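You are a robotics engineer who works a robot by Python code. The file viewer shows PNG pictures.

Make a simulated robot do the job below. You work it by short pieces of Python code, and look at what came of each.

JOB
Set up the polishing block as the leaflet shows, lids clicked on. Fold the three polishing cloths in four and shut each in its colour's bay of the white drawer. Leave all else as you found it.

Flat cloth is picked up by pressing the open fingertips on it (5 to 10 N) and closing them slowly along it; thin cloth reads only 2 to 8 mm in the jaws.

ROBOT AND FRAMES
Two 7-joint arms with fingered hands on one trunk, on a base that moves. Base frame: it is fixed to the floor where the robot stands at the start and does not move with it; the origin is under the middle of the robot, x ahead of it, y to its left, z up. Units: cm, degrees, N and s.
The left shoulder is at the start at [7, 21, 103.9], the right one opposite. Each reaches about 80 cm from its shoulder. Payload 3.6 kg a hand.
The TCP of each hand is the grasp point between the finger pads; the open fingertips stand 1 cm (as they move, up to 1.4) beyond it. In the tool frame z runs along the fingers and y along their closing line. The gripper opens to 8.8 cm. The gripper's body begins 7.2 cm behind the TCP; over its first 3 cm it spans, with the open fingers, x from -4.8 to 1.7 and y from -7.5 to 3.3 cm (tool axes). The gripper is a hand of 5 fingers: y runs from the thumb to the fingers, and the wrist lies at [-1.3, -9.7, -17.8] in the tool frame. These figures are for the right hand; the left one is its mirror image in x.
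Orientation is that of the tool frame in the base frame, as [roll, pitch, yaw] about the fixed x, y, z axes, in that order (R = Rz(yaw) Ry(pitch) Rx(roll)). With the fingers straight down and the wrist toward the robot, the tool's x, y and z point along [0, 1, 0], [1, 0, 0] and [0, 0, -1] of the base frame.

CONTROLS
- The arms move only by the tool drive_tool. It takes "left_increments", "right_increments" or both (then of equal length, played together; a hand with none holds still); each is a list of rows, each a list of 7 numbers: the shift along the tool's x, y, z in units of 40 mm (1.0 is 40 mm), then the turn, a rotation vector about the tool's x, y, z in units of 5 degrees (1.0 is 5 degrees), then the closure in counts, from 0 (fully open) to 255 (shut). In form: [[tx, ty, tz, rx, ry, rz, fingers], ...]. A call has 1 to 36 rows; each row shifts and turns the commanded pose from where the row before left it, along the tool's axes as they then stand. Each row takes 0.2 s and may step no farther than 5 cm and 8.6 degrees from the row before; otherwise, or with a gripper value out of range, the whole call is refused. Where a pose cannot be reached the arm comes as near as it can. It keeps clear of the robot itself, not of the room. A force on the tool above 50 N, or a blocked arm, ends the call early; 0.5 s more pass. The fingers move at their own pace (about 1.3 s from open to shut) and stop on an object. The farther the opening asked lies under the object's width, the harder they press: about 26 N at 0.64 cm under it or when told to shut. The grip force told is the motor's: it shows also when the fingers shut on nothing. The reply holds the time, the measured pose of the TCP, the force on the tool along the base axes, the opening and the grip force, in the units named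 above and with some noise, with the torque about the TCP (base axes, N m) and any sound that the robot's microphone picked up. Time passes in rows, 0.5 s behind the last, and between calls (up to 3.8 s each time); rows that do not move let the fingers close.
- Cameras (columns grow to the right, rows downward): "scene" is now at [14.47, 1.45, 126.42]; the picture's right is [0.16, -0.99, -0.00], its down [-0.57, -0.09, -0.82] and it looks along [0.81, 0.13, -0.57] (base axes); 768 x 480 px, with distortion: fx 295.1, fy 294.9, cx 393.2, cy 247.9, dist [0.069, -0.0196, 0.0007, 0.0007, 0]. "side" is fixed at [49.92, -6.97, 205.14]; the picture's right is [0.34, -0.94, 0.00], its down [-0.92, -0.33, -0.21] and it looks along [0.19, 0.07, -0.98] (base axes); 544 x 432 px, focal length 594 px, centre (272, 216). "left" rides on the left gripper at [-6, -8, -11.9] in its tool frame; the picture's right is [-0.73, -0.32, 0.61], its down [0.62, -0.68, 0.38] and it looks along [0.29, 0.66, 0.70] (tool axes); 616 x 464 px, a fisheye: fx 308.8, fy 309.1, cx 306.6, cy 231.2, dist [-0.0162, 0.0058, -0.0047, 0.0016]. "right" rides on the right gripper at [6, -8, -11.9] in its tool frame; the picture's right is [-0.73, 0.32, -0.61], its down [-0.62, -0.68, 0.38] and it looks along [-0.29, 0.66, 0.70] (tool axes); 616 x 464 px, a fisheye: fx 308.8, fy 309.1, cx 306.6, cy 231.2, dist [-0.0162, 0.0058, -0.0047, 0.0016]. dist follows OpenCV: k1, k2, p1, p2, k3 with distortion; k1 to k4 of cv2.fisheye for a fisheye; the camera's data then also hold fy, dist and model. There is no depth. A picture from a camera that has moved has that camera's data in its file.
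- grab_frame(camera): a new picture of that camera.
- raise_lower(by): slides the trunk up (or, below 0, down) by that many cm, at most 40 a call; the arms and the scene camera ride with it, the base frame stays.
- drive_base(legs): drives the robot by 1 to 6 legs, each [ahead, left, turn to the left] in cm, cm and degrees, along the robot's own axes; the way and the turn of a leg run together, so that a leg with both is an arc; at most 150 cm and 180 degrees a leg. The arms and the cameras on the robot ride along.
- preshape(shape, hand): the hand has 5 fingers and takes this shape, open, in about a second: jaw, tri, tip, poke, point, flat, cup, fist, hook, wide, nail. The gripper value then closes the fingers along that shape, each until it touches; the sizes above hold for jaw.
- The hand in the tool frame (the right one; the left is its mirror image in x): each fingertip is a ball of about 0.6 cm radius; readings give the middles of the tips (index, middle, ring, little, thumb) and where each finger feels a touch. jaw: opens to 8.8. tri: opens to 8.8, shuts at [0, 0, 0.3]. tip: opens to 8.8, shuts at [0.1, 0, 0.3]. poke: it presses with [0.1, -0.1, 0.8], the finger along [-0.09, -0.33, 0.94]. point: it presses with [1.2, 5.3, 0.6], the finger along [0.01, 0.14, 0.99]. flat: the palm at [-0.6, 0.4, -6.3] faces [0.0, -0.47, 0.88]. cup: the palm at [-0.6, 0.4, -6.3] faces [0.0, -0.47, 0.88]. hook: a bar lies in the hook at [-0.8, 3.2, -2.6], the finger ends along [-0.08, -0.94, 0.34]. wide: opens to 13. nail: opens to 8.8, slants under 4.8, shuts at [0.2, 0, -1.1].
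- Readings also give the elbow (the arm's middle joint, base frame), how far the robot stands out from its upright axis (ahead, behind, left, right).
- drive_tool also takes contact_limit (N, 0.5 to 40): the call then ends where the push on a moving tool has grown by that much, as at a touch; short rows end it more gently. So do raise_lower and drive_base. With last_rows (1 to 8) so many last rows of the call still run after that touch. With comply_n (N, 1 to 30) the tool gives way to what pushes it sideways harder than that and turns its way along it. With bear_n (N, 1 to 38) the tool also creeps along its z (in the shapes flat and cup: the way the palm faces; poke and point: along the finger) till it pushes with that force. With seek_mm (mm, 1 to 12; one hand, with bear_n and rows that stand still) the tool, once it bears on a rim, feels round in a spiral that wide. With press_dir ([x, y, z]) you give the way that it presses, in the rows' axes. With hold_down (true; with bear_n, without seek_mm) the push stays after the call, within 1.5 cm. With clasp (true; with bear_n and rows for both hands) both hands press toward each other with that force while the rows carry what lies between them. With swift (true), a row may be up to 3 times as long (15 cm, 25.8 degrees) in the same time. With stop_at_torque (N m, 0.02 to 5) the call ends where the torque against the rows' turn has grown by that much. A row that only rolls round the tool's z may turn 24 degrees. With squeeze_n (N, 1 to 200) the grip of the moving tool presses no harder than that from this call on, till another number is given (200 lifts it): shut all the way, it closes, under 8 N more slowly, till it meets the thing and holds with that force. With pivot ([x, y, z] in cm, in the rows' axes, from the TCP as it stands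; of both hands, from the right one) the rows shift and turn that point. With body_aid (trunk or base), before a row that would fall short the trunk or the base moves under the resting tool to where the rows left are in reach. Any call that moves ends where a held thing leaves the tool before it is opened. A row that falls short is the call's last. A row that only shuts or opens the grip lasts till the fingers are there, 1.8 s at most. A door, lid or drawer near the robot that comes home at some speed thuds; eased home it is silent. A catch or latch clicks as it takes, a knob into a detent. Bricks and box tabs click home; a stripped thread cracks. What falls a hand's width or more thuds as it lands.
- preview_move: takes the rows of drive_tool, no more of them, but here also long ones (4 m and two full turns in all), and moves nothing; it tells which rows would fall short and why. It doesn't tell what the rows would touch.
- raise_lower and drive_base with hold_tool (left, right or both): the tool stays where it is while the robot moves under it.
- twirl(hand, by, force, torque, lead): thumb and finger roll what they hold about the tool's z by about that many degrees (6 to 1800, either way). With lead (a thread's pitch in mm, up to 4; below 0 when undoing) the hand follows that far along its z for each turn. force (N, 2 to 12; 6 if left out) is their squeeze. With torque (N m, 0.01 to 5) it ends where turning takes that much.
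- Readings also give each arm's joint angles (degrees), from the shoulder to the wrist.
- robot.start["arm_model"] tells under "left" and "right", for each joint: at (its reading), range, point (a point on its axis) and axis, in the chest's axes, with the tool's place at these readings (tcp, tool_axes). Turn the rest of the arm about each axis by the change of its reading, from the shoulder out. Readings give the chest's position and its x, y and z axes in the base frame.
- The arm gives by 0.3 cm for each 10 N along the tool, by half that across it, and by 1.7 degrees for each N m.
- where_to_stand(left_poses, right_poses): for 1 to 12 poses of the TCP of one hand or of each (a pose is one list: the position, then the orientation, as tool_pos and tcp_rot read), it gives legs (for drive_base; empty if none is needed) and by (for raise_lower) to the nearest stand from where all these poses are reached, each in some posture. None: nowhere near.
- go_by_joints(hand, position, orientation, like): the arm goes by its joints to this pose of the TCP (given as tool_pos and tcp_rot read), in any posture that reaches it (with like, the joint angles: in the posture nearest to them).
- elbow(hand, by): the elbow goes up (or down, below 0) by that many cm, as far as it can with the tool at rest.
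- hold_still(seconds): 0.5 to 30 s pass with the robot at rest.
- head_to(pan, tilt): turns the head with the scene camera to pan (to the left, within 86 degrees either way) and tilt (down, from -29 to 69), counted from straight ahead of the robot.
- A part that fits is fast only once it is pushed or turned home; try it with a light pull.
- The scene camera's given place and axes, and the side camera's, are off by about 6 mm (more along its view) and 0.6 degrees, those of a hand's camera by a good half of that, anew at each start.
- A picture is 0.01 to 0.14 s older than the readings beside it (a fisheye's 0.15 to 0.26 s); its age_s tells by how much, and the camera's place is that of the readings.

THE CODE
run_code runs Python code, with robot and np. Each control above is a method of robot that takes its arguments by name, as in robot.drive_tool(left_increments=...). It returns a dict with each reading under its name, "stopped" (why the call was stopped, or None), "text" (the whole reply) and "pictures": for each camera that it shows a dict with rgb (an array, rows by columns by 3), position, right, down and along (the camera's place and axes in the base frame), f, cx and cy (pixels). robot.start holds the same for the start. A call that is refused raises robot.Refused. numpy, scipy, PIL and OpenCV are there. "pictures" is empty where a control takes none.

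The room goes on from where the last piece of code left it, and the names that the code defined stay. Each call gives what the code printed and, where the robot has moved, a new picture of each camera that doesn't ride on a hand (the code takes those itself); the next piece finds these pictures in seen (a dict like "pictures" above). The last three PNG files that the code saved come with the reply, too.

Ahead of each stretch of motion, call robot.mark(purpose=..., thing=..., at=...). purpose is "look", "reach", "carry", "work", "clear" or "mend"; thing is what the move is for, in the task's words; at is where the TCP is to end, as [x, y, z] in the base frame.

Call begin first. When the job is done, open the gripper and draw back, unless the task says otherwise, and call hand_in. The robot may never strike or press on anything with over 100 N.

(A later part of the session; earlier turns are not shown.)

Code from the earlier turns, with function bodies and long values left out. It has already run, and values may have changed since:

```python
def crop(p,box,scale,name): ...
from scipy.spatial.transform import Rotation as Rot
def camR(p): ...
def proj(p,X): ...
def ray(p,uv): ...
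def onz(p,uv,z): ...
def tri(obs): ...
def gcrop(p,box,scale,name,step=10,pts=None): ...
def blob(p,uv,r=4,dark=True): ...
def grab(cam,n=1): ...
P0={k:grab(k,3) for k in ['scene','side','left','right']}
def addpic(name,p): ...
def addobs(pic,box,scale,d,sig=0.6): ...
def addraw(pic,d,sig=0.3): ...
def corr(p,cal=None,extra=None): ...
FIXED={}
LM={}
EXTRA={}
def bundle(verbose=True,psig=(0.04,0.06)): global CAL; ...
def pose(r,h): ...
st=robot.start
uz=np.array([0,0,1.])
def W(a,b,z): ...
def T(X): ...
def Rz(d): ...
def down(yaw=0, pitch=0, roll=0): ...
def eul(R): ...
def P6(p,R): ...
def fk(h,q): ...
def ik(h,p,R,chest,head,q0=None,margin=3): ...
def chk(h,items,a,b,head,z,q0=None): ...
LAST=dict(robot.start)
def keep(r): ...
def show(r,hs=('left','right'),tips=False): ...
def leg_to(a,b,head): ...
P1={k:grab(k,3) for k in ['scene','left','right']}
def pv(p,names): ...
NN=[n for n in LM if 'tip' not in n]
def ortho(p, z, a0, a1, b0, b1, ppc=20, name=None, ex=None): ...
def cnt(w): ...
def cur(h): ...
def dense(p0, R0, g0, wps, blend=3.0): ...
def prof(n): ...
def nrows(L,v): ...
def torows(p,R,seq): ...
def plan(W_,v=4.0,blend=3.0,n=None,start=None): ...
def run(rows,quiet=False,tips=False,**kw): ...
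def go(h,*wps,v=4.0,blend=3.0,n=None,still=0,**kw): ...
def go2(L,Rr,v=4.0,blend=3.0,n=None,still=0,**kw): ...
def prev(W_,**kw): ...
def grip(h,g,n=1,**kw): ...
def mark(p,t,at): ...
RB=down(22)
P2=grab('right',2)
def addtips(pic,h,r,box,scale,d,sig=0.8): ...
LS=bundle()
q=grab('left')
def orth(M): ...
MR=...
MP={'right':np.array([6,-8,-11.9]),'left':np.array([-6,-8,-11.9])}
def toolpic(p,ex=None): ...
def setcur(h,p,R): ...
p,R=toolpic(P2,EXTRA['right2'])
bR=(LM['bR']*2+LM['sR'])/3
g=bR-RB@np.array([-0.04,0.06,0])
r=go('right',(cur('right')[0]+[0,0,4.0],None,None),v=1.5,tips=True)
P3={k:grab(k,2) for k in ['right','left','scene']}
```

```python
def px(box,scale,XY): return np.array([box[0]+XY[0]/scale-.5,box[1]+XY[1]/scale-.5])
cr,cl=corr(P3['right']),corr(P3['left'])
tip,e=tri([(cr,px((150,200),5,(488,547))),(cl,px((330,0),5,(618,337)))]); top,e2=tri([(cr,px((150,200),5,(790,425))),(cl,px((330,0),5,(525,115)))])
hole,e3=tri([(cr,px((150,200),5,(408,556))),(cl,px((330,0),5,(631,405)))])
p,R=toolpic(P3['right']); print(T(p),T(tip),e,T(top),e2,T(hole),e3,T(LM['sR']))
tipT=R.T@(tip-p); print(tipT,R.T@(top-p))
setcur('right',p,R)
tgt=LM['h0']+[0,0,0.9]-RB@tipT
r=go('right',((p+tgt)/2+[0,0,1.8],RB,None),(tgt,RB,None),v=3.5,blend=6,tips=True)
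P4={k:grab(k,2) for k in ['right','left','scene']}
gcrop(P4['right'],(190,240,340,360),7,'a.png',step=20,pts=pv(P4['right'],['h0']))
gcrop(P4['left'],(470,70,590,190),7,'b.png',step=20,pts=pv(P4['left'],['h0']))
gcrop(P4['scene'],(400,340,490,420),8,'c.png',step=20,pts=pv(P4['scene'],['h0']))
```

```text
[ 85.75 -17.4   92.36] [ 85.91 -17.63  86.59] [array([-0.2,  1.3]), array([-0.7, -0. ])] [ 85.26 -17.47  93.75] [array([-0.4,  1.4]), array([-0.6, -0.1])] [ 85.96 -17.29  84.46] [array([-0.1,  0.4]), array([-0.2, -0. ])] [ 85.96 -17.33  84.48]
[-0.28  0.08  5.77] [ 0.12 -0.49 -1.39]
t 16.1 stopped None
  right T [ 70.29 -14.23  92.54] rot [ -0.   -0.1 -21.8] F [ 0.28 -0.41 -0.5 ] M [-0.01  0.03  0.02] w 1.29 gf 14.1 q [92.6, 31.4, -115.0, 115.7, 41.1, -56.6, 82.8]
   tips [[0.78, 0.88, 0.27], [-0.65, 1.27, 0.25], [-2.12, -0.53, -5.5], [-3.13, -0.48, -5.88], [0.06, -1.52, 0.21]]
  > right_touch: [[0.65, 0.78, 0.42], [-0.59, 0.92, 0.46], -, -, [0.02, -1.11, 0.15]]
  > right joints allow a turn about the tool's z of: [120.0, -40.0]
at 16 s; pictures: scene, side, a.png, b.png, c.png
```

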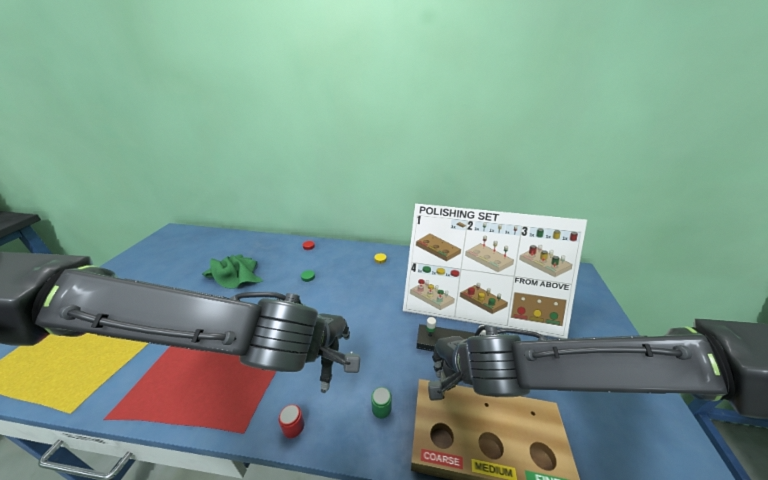

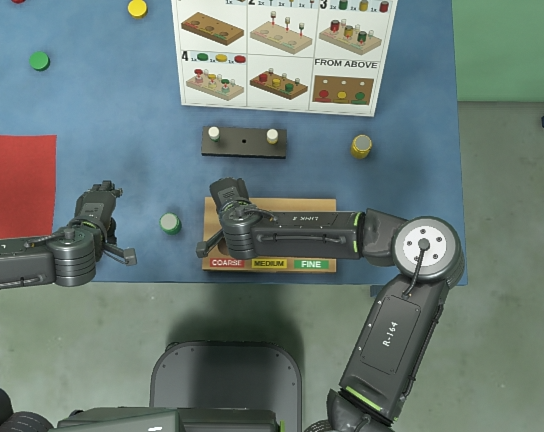

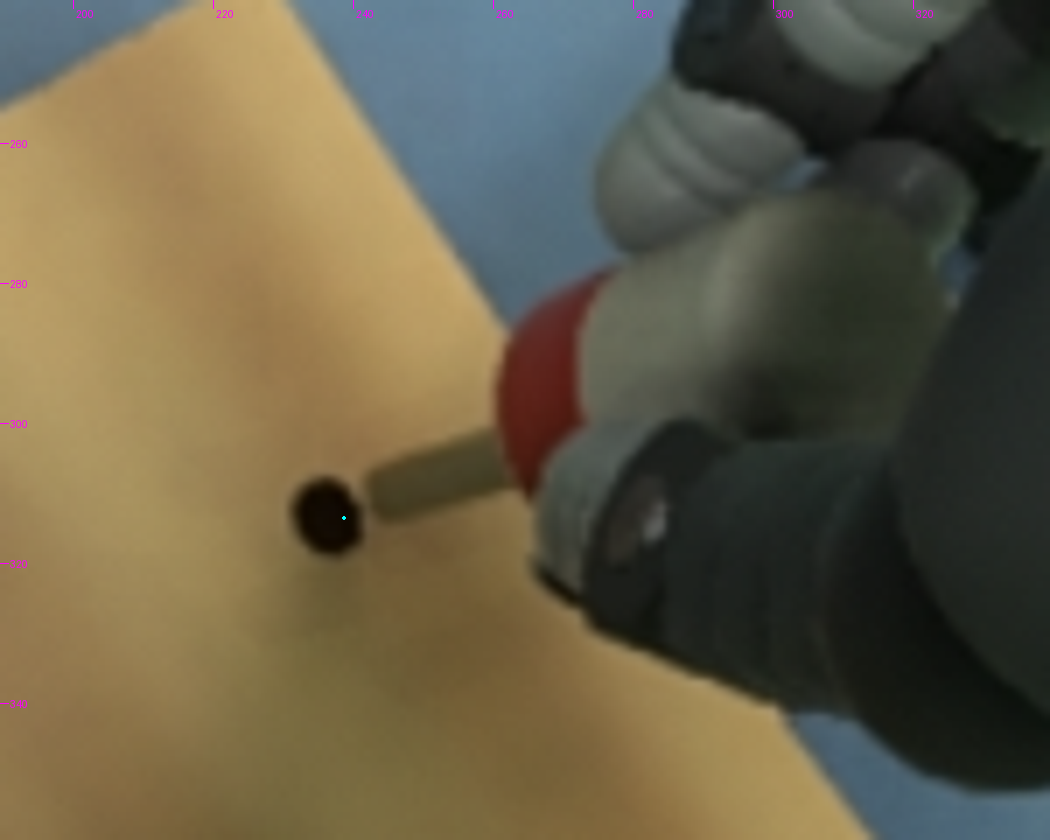

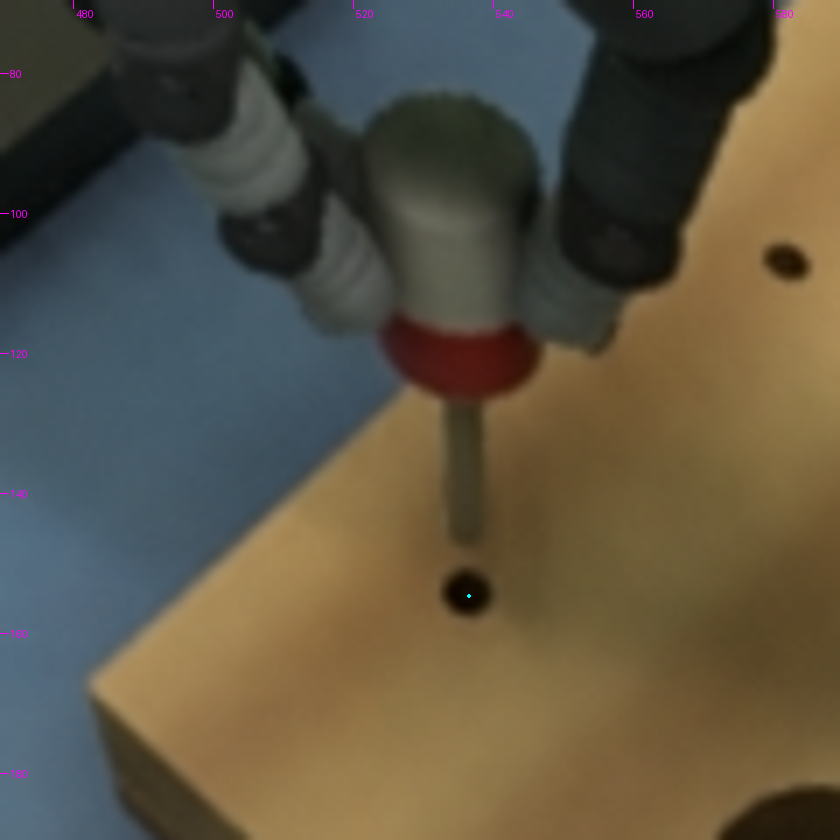

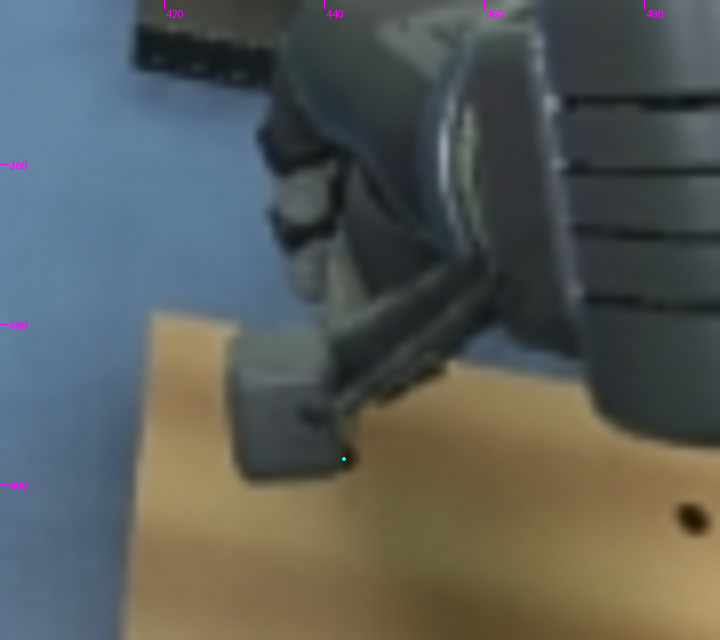

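```python
def aimfix(p,X,uv):
    # shift the camera sideways so that X is seen at uv
    q=corr(p); d=ray(q,uv)[0]; v=X-q['position']; q['position']=q['position']+(v-d*(v@d)); return q
hr=blob(P4['right'],px((190,240),7,(326,516)),8); hl=blob(P4['left'],px((470,70),7,(467,592)),6)
cr=aimfix(P4['right'],LM['h0'],hr); cl=aimfix(P4['left'],LM['h0'],hl)
tip,e=tri([(cr,px((190,240),7,(393,495))),(cl,px((470,70),7,(464,530)))]); top,e2=tri([(cr,px((190,240),7,(826,315))),(cl,px((470,70),7,(452,157)))])
p,R=toolpic(P4['right']); p=p+cr['position']-corr(P4['right'])['position']
print(T(p),'tip',T(tip),e,'top',T(top),e2,'hole',T(LM['h0']))
ax=(tip-top)/np.linalg.norm(tip-top); print(R.T@(tip-p),R.T@(top-p),T(ax),np.linalg.norm(tip-top))
def circ(c,ax,rad,n=24):
    u=np.cross(ax,[1,0.3,0.1]); u/=np.linalg.norm(u); v=np.cross(ax,u); t=np.linspace(0,2*np.pi,n,endpoint=False)
    return c+rad*(np.cos(t)[:,None]*u+np.sin(t)[:,None]*v)
pts=np.vstack([circ(top,ax,1.1),circ(top+ax*3.2,ax,1.1),circ(tip,ax,0.3,10),circ(LM['h0'],uz,0.4,12)])
gcrop(P4['right'],(190,240,340,360),7,'a.png',step=20,pts=proj(cr,pts))
gcrop(P4['left'],(470,70,590,190),7,'b.png',step=20,pts=proj(cl,pts))
```

```text
[ 70.51 -14.32  92.42] tip [ 70.43 -14.47  86.97] [array([ 0.1, -0.1]), array([0.1, 0.1])] top [ 69.92 -14.3   94.04] [array([ 0.6, -0.2]), array([0.2, 0.3])] hole [ 70.43 -14.46  85.61]
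[-0.1  -0.11  5.45] [ 0.23 -0.55 -1.62] [ 0.07 -0.02 -1.  ] 7.093938623401225
at 16 s; pictures: a.png, b.png
```

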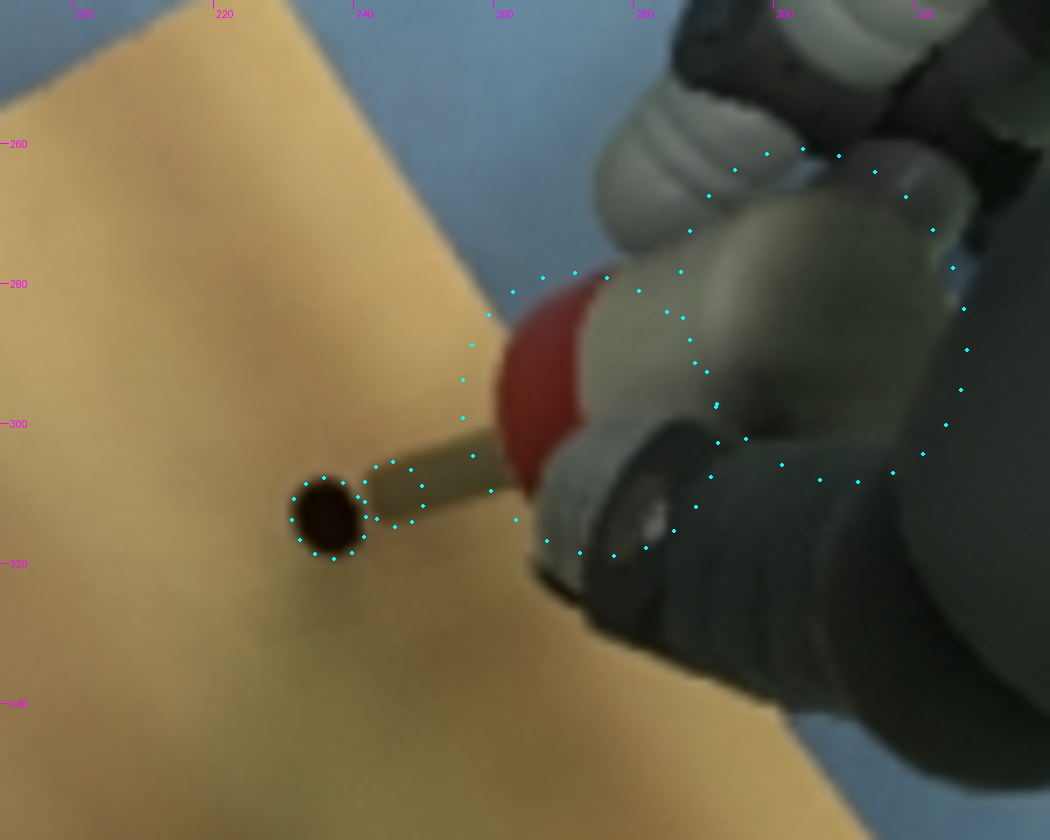

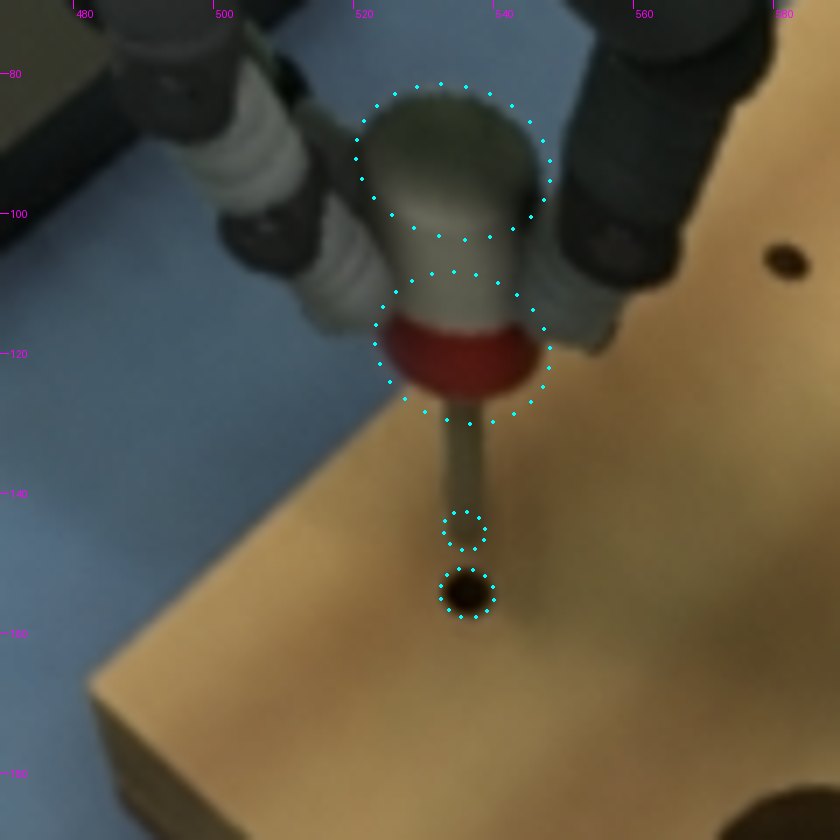

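```python
def righting(ax):
    v=np.cross(ax,-uz); s=np.linalg.norm(v); return Rot.from_rotvec(v/max(s,1e-9)*np.arcsin(s)).as_matrix()
tipT=R.T@(tip-p); R2=righting(ax)@R
setcur('right',p,R)
a1=LM['h0']+[0,0,0.45]-R2@tipT; a2=a1-[0,0,3.6]
r=go('right',(a1,R2,None),(a2,None,None),v=0.6,blend=0.3,contact_limit=5,tips=True)
print('tip z',(cur('right')[0]+cur('right')[1]@tipT)[2])
P5={k:grab(k,1) for k in ['right','left']}
gcrop(P5['right'],(190,240,340,360),7,'a.png',step=20)
gcrop(P5['left'],(470,70,590,190),7,'b.png',step=20)
```

```text
t 19.1 stopped stopped in row 12 (right hand): the force on the tool changed by as much as was asked; the commanded pose now lies on the row's line, as far along as the tool got
  right T [ 70.6  -14.21  88.96] rot [  3.9   1.9 -21.8] F [0.16 0.47 2.  ] M [-0.01  0.   -0.01] w 1.36 gf 13.9 q [89.1, 30.4, -116.1, 109.9, 43.1, -51.1, 80.5]
   tips [[0.78, 0.88, 0.27], [-0.8, 1.36, 0.23], [-2.03, -0.42, -5.46], [-3.13, -0.48, -5.88], [0.06, -1.52, 0.21]]
  > right_touch: [[0.51, 0.73, 0.36], [-0.63, 0.89, 0.31], -, -, [-0.02, -1.07, 0.21]]
  > right joints allow a turn about the tool's z of: [120.0, -30.0]
  > stopped in row 12 (right hand): the force on the tool changed by as much as was asked; the commanded pose now lies on the row's line, as far along as the tool got
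tip z 83.52590071432186
at 19 s; pictures: scene, side, a.png, b.png
```

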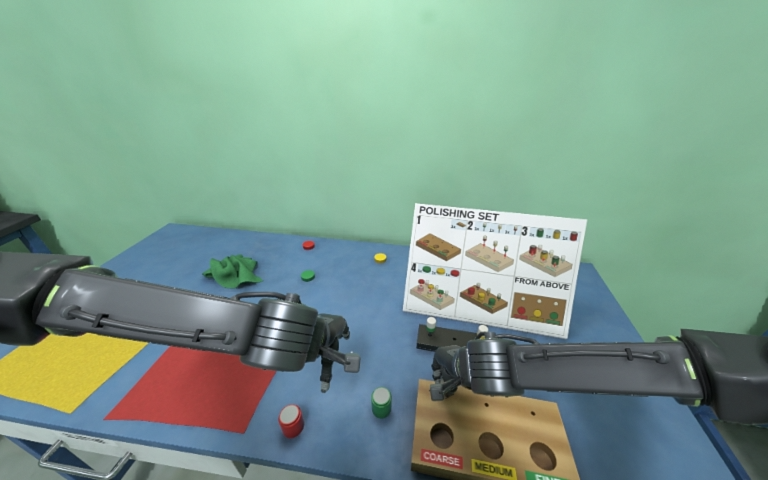

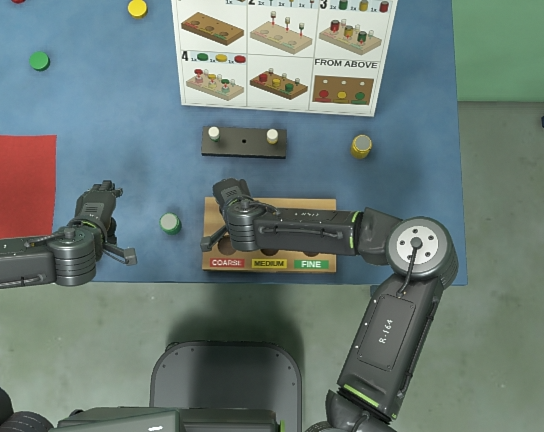

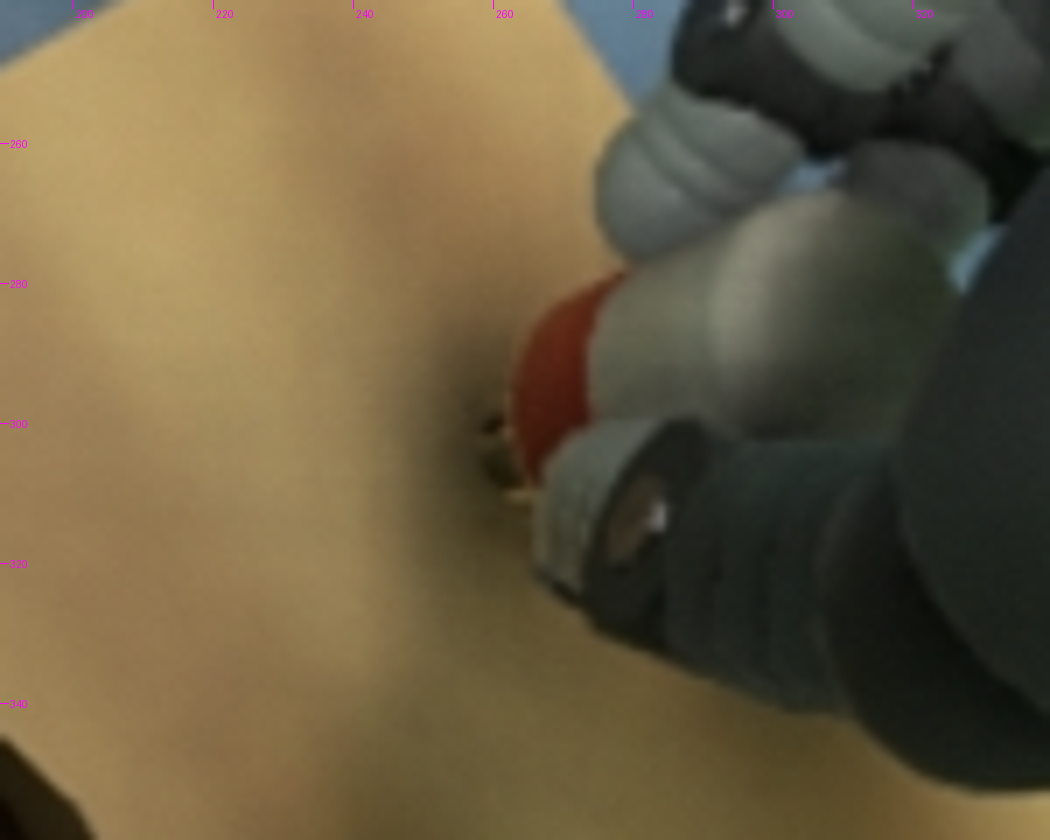

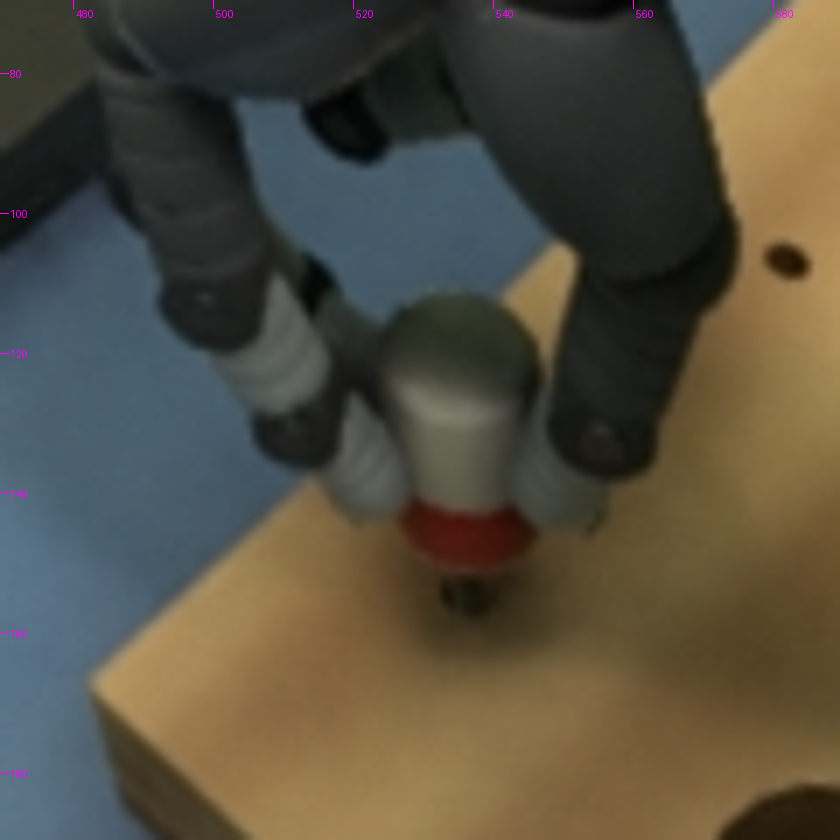

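```python
p,R=cur('right')
mark('clear','red bob',p+[0,0,5])
r=grip('right',cnt(4.6),1,quiet=True)
bY=(LM['bY']*2+LM['sY'])/3; bY[2]=88.5
mark('reach','yellow bob',bY)
r=go('right',(p+[0,0,5.5],None,None),(bY+[0,0,6.0],RB,None),(bY+[0,0,3.2],RB,None),v=4,blend=2.2)
P6_={k:grab(k,1) for k in ['right','left']}
gcrop(P6_['right'],(100,130,420,450),3.5,'a.png',step=20,pts=pv(P6_['right'],NN+['sG','sR','sY']))
gcrop(P6_['left'],(470,70,590,190),5,'b.png',step=20)
```

```text
t 23.4 stopped None
  right T [ 85.67 -23.24  91.68] rot [ -0.1   0.4 -22. ] F [-0.51  0.07 -0.2 ] M [ 0.    0.01 -0.04] w 4.56 gf 0.0 q [91.8, 31.1, -116.5, 79.2, 70.4, -33.1, 42.1]
  > right joints allow a turn about the tool's z of: [100.0, -10.0]
at 23 s; pictures: scene, side, a.png, b.png
```

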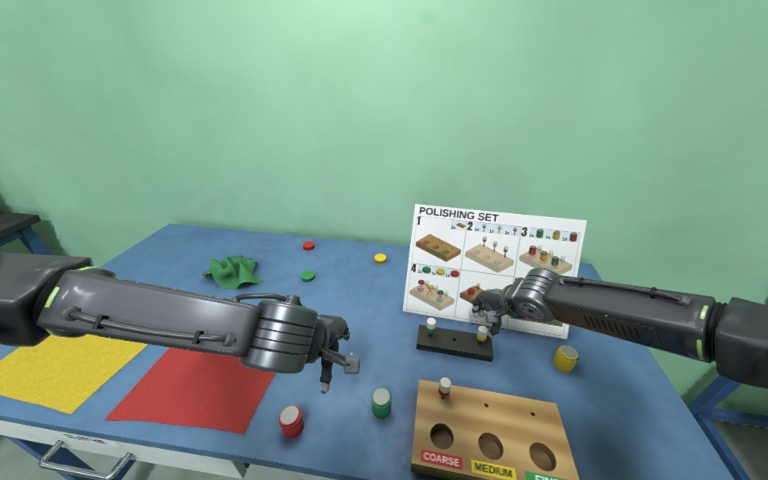

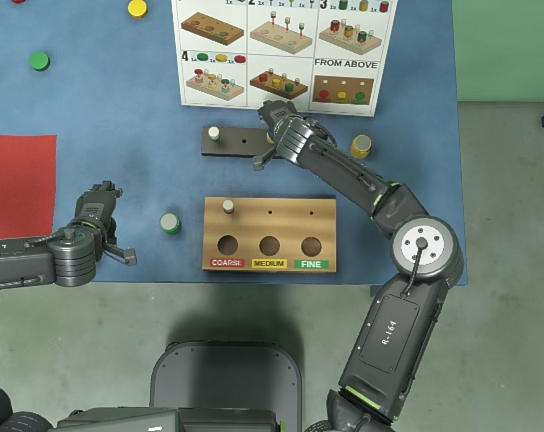

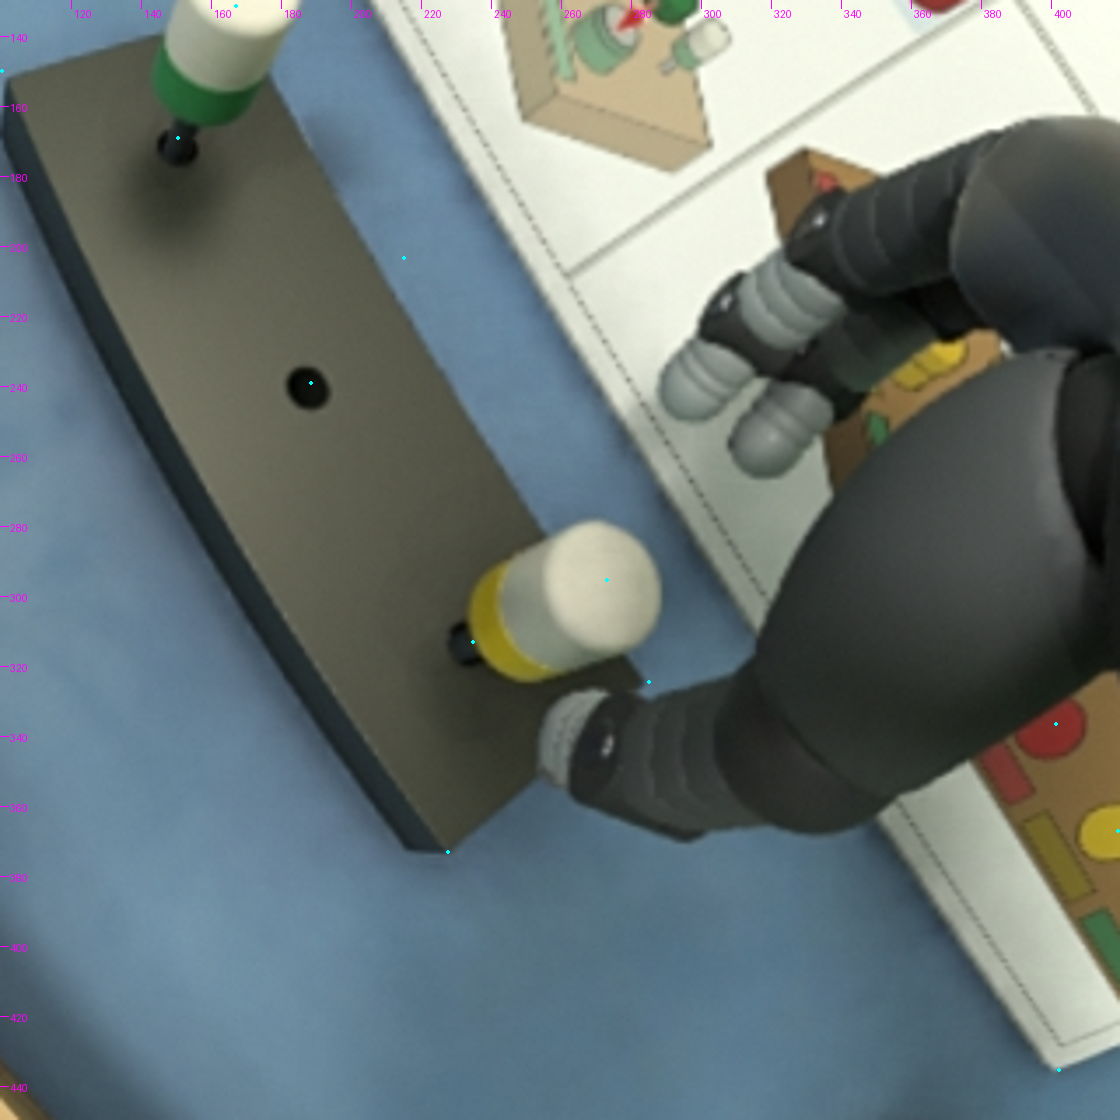

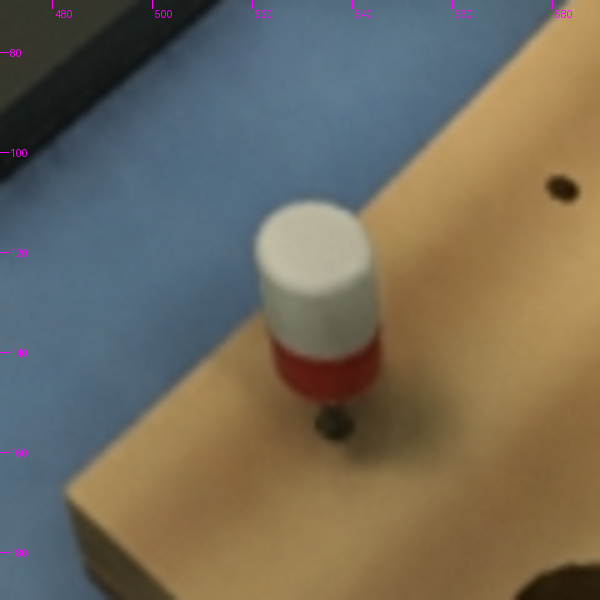

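```python
def bob_pick(pic,uv,hole,name):
    p,R=toolpic(pic); t=onz(corr(pic),uv,89.7); print('top',T(t),'tool',T(p)); setcur('right',p,R)
    g=np.array([t[0],t[1],88.5])-RB@np.array([-0.04,0.0,0])
    go('right',(g,RB,None),v=2.0,quiet=True)
    r=grip('right',255,1,squeeze_n=9,tips=True)
    mark('carry',name,LM[hole]+[0,0,3.5])
    tgt=LM[hole]+[0,0,1.0]-RB@np.array([-0.05,0,5.6])
    setcur('right',g,RB)
    return g,tgt
g,tgt=bob_pick(P6_['right'],px((100,130),3.5,(603,588)),'h1','yellow bob')
r=go('right',(g+[0,0,6.0],None,None),(tgt+[0,0,2.2],RB,None),(tgt,RB,None),v=3.0,blend=2.5,tips=True)
P7={k:grab(k,2) for k in ['right','left']}
gcrop(P7['right'],(190,240,340,360),7,'a.png',step=20,pts=pv(P7['right'],['h1']))
gcrop(P7['left'],(510,30,616,140),7,'b.png',step=20,pts=pv(P7['left'],['h1']))
```

```text
top [ 85.5  -23.25  89.7 ] tool [ 85.79 -23.29  91.52]
t 26.5 stopped None
  right T [ 85.65 -23.3   88.48] rot [  0.1  -0.1 -21.9] F [-0.6  0.1  0.5] M [ 0.01 -0.08  0.  ] w 1.56 gf 8.9 q [87.8, 29.8, -116.6, 76.6, 66.4, -31.1, 44.0]
   tips [[0.8, 0.98, 0.31], [-0.64, 1.44, 0.34], [-2.05, -0.66, -5.15], [-3.0, -0.65, -5.49], [-0.05, -1.57, 0.2]]
  > left_mean force: [-0.06, 0.06, 0.02]
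  > right_mean force: [0.06, 0.09, 0.21]
  > right_touch: [[0.49, 0.66, 0.45], [-0.63, 1.03, 0.34], -, -, [-0.12, -1.07, 0.21]]
  > right joints allow a turn about the tool's z of: [100.0, 0.0]
t 29.6 stopped None
  right T [ 70.34 -23.02  92.28] rot [  0.1  -0.1 -21.9] F [-0.07 -0.51 -0.1 ] M [-0.01 -0.01  0.01] w 1.51 gf 9.2 q [93.7, 47.7, -117.1, 120.2, 40.9, -49.7, 72.4]
   tips [[0.8, 0.98, 0.31], [-0.64, 1.44, 0.34], [-2.02, -0.41, -5.53], [-3.11, -0.52, -5.87], [-0.05, -1.57, 0.2]]
  > right_touch: [[0.5, 0.69, 0.47], [-0.6, 0.95, 0.29], -, -, [-0.11, -1.12, 0.22]]
  > right joints allow a turn about the tool's z of: [140.0, -30.0]
at 30 s; pictures: scene, side, a.png, b.png
```

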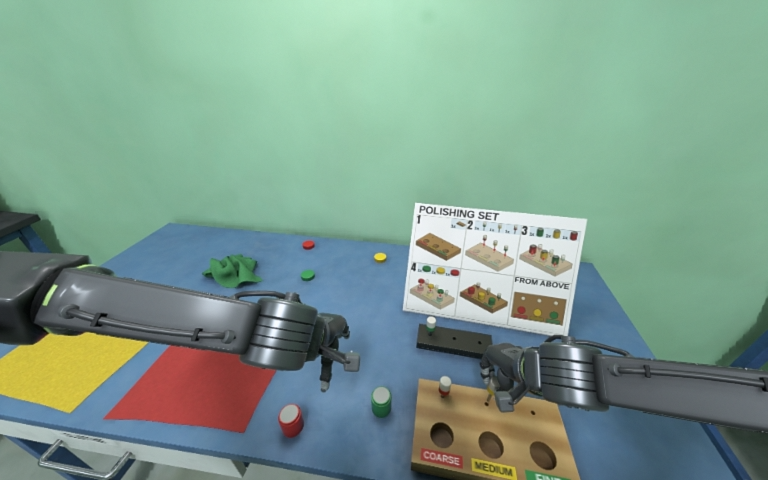

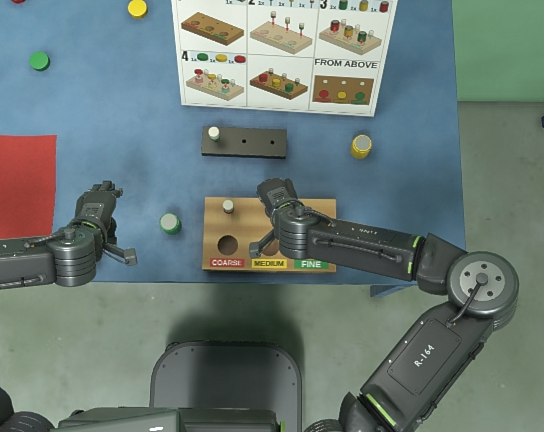

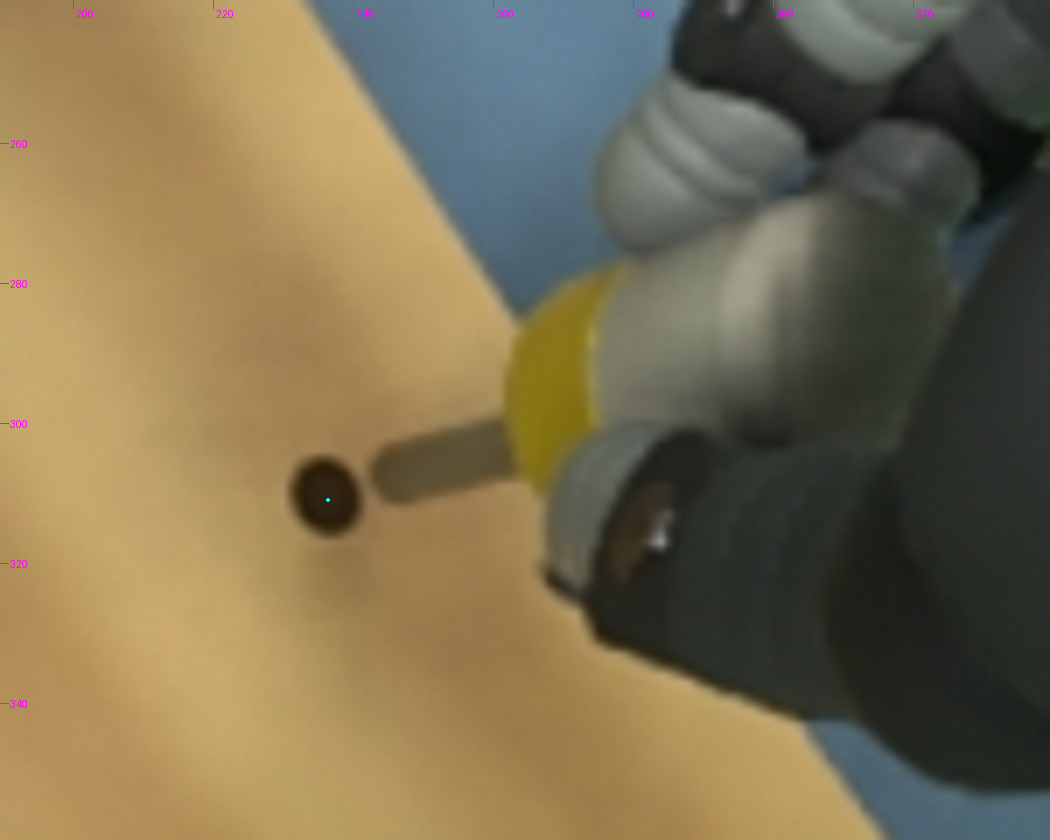

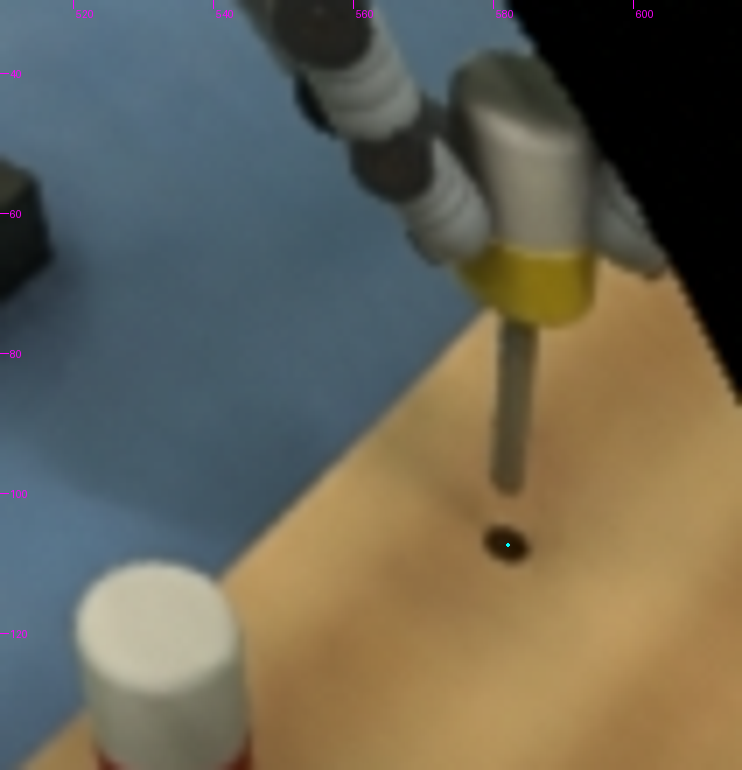

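```python
hr=blob(P7['right'],px((190,240),7,(326,496)),8); hl=blob(P7['left'],px((510,30),7,(507,544)),5)
cr=aimfix(P7['right'],LM['h1'],hr); cl=aimfix(P7['left'],LM['h1'],hl)
tip,e=tri([(cr,px((190,240),7,(398,475))),(cl,px((510,30),7,(507,482)))]); top,e2=tri([(cr,px((190,240),7,(836,312))),(cl,px((510,30),7,(521,100)))])
p,R=toolpic(P7['right']); p=p+cr['position']-corr(P7['right'])['position']
print(T(p),'tip',T(tip),e,'top',T(top),e2,'hole',T(LM['h1']))
ax=(tip-top)/np.linalg.norm(tip-top); print(R.T@(tip-p),R.T@(top-p),T(ax),np.linalg.norm(tip-top))
```

```text
[ 70.39 -22.97  92.15] tip [ 70.41 -22.99  86.78] [array([-0.2,  0.1]), array([-0.1, -0.1])] top [ 70.09 -23.04  93.57] [array([ 1.1, -0.5]), array([0.4, 0.6])] hole [ 70.3  -22.9   85.62]
[-0.02  0.02  5.36] [ 0.05 -0.31 -1.43] [ 0.05  0.01 -1.  ] 6.799047688309473
at 30 s; pictures: none, as the robot has not moved
```

```python
def bob_in(p,R,tip,ax,hole):
    tipT=R.T@(tip-p); R2=righting(ax)@R; setcur('right',p,R)
    a1=LM[hole]+[0,0,0.45]-R2@tipT; a2=a1-[0,0,3.4]
    r=go('right',(a1,R2,None),(a2,None,None),v=0.6,blend=0.3,contact_limit=5)
    zt=(cur('right')[0]+cur('right')[1]@tipT)[2]; print('tip z',zt); return zt
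zt=bob_in(p,R,tip,ax,'h1')
if zt<83.9:
    p,R=cur('right')
    mark('clear','yellow bob',p+[0,0,5])
    r=grip('right',cnt(4.6),1,quiet=True)
    bG=(LM['bG']*2+LM['sG'])/3; bG[2]=88.5
    mark('reach','green bob',bG)
    r=go('right',(p+[0,0,5.5],None,None),(bG+[0,0,6.0],RB,None),(bG+[0,0,3.2],RB,None),v=4,blend=2.2)
    P8={k:grab(k,1) for k in ['right','left']}
    gcrop(P8['right'],(100,130,420,450),3.5,'a.png',step=20,pts=pv(P8['right'],NN+['sG','sR','sY']))
    gcrop(P8['left'],(470,30,616,190),5,'b.png',step=20)
```

```text
t 31.5 stopped stopped in row 7 (right hand): the force on the tool changed by as much as was asked; the commanded pose now lies on the row's line, as far along as the tool got
  right T [ 70.5  -22.74  91.14] rot [  2.8   0.1 -22.1] F [-0.94  0.33  1.6 ] M [-0.01  0.01  0.01] w 1.36 gf 9.0 q [93.7, 45.5, -118.3, 117.2, 44.4, -48.3, 71.0]
  > right_touch: [[0.59, 0.76, 0.38], [-0.57, 1.02, 0.33], -, -, [-0.02, -1.12, 0.33]]
  > right joints allow a turn about the tool's z of: [130.0, -30.0]
  > stopped in row 7 (right hand): the force on the tool changed by as much as was asked; the commanded pose now lies on the row's line, as far along as the tool got
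tip z 85.78029897949888
at 31 s; pictures: scene, side
```

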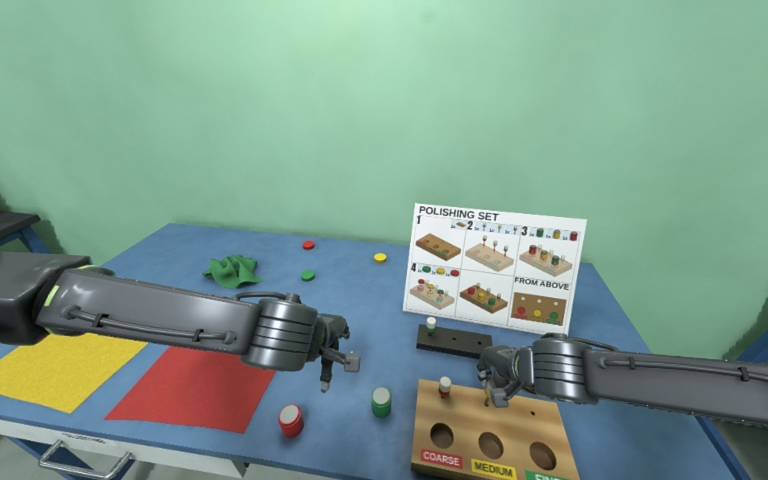

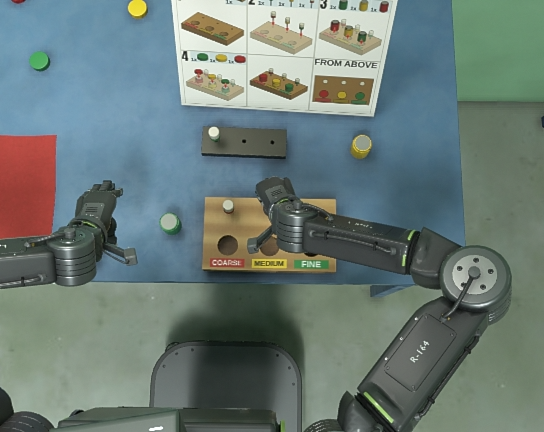

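```python
P8={k:grab(k,2) for k in ['right','left']}
gcrop(P8['right'],(220,270,300,340),12,'a.png',step=20,pts=pv(P8['right'],['h1']))
gcrop(P8['left'],(550,40,616,125),10,'b.png',step=20,pts=pv(P8['left'],['h1']))
print(T(toolpic(P8['right'])[0]))
```

```text
[ 70.59 -22.59  91.1 ]
at 31 s; pictures: a.png, b.png
```

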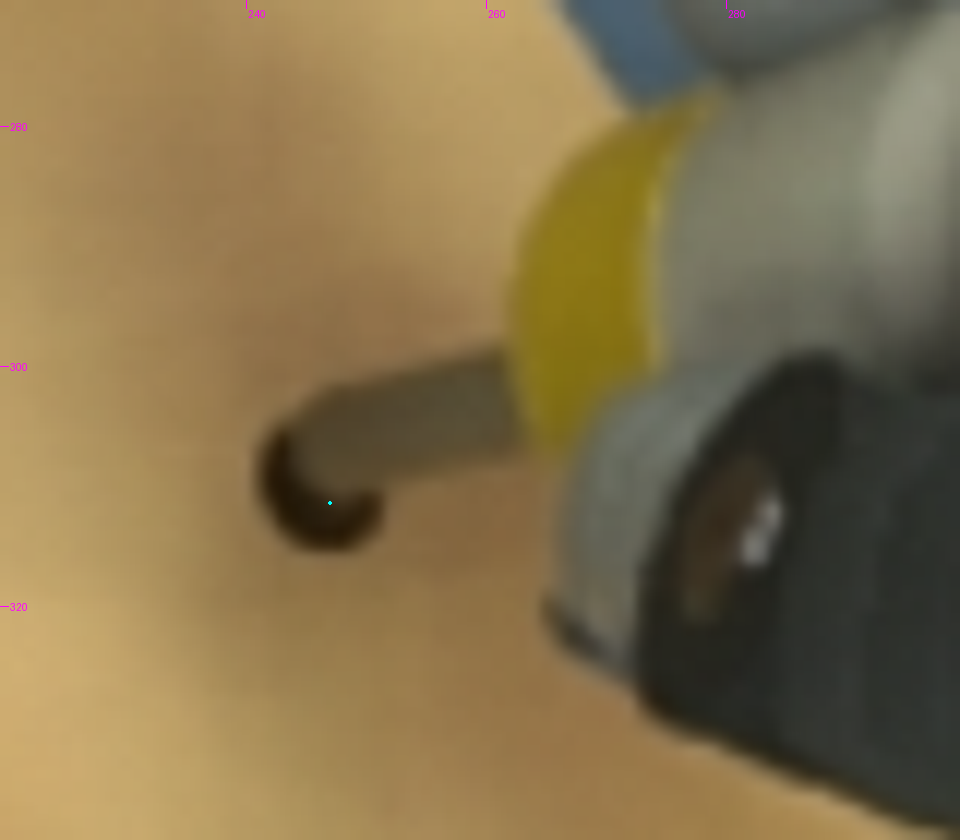

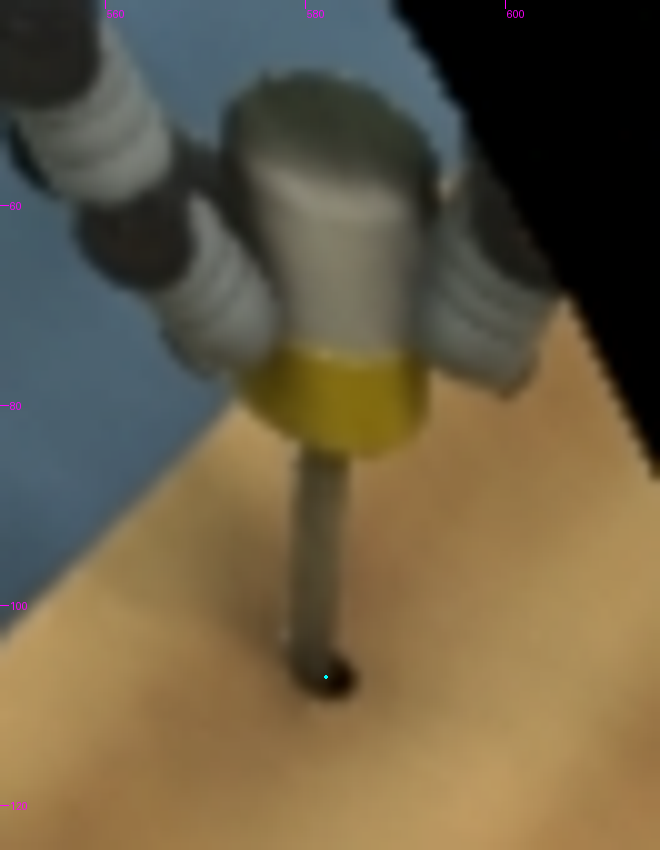

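```python
c=corr(P8['right']); d=onz(c,px((220,270),12,(320,481)),85.62)-onz(c,px((220,270),12,(337,441)),85.62); print(T(d))
c2=corr(P8['left']); print(T(onz(c2,px((550,40),10,(323,675)),85.62)-onz(c2,px((550,40),10,(310,660)),85.62)))
mark('mend','yellow bob',cur('right')[0]+d-[0,0,2.2])
p,R=cur('right')
seq=[(p+[0,0,0.15]+d*0.5,R,255),(p+[0,0,0.15]+d,R,255),(p+d,R,255)]+[(p+d-[0,0,z],R,255) for z in (0.25,0.6,1.1,1.6,2.0,2.3,2.6)]
r=run({'right':torows(p,R,seq)},contact_limit=5)
```

```text
[-0.22 -0.11  0.  ]
[-0.22  0.08  0.  ]
t 34.2 stopped stopped in row 10 (right hand): the force on the tool changed by as much as was asked; the commanded pose now lies on the row's line, as far along as the tool got
  right T [ 70.1  -22.85  88.98] rot [  2.7  -0.  -22.2] F [ 0.34 -0.54  0.6 ] M [-0.02 -0.05  0.  ] w 1.36 gf 9.3 q [89.8, 45.1, -118.1, 116.1, 40.1, -47.7, 72.6]
  > right_touch: [[0.56, 0.74, 0.4], [-0.6, 0.95, 0.29], -, -, [-0.05, -1.15, 0.24]]
  > right joints allow a turn about the tool's z of: [130.0, -30.0]
  > stopped in row 10 (right hand): the force on the tool changed by as much as was asked; the commanded pose now lies on the row's line, as far along as the tool got
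at 34 s; pictures: scene, side
```

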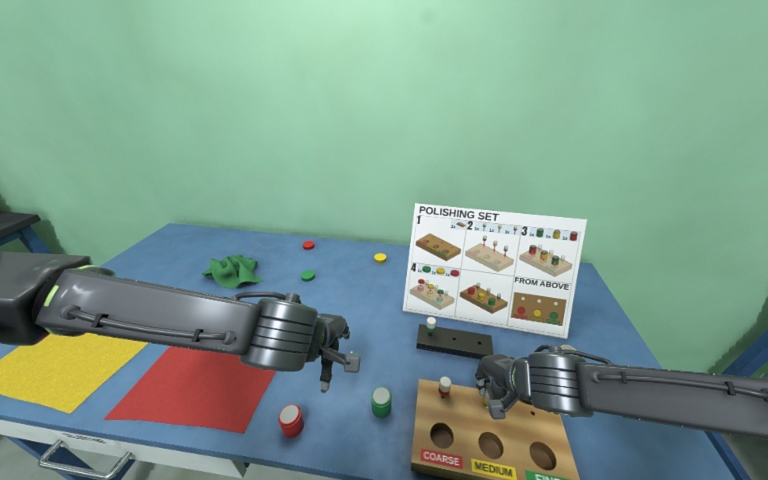

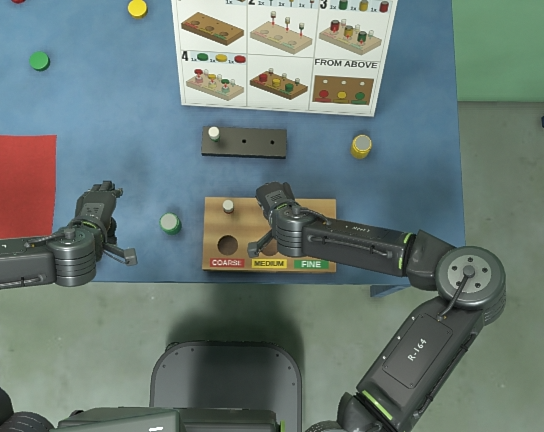

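```python
p,R=cur('right')
mark('clear','yellow bob',p+[0,0,5])
r=grip('right',cnt(4.6),1,quiet=True)
bG=(LM['bG']*2+LM['sG'])/3; bG[2]=88.5
mark('reach','green bob',bG)
r=go('right',(p+[0,0,5.8],None,None),(bG+[0,0,6.2],RB,None),(bG+[0,0,3.2],RB,None),v=4,blend=2.2)
P8={k:grab(k,1) for k in ['right','left']}
gcrop(P8['right'],(100,130,420,450),3.5,'a.png',step=20,pts=pv(P8['right'],NN+['sG','sR','sY']))
gcrop(P8['left'],(470,30,616,190),5,'b.png',step=20)
```

```text
t 39.4 stopped None
  right T [ 86.26 -11.37  91.71] rot [  0.1  -0.  -22.2] F [ 0.31 -0.32  0.7 ] M [-0.03  0.02  0.02] w 4.62 gf 0.1 q [88.6, 14.1, -111.9, 69.4, 67.3, -39.7, 49.8]
  > right joints allow a turn about the tool's z of: [80.0, -60.0]
at 39 s; pictures: scene, side, a.png, b.png
```

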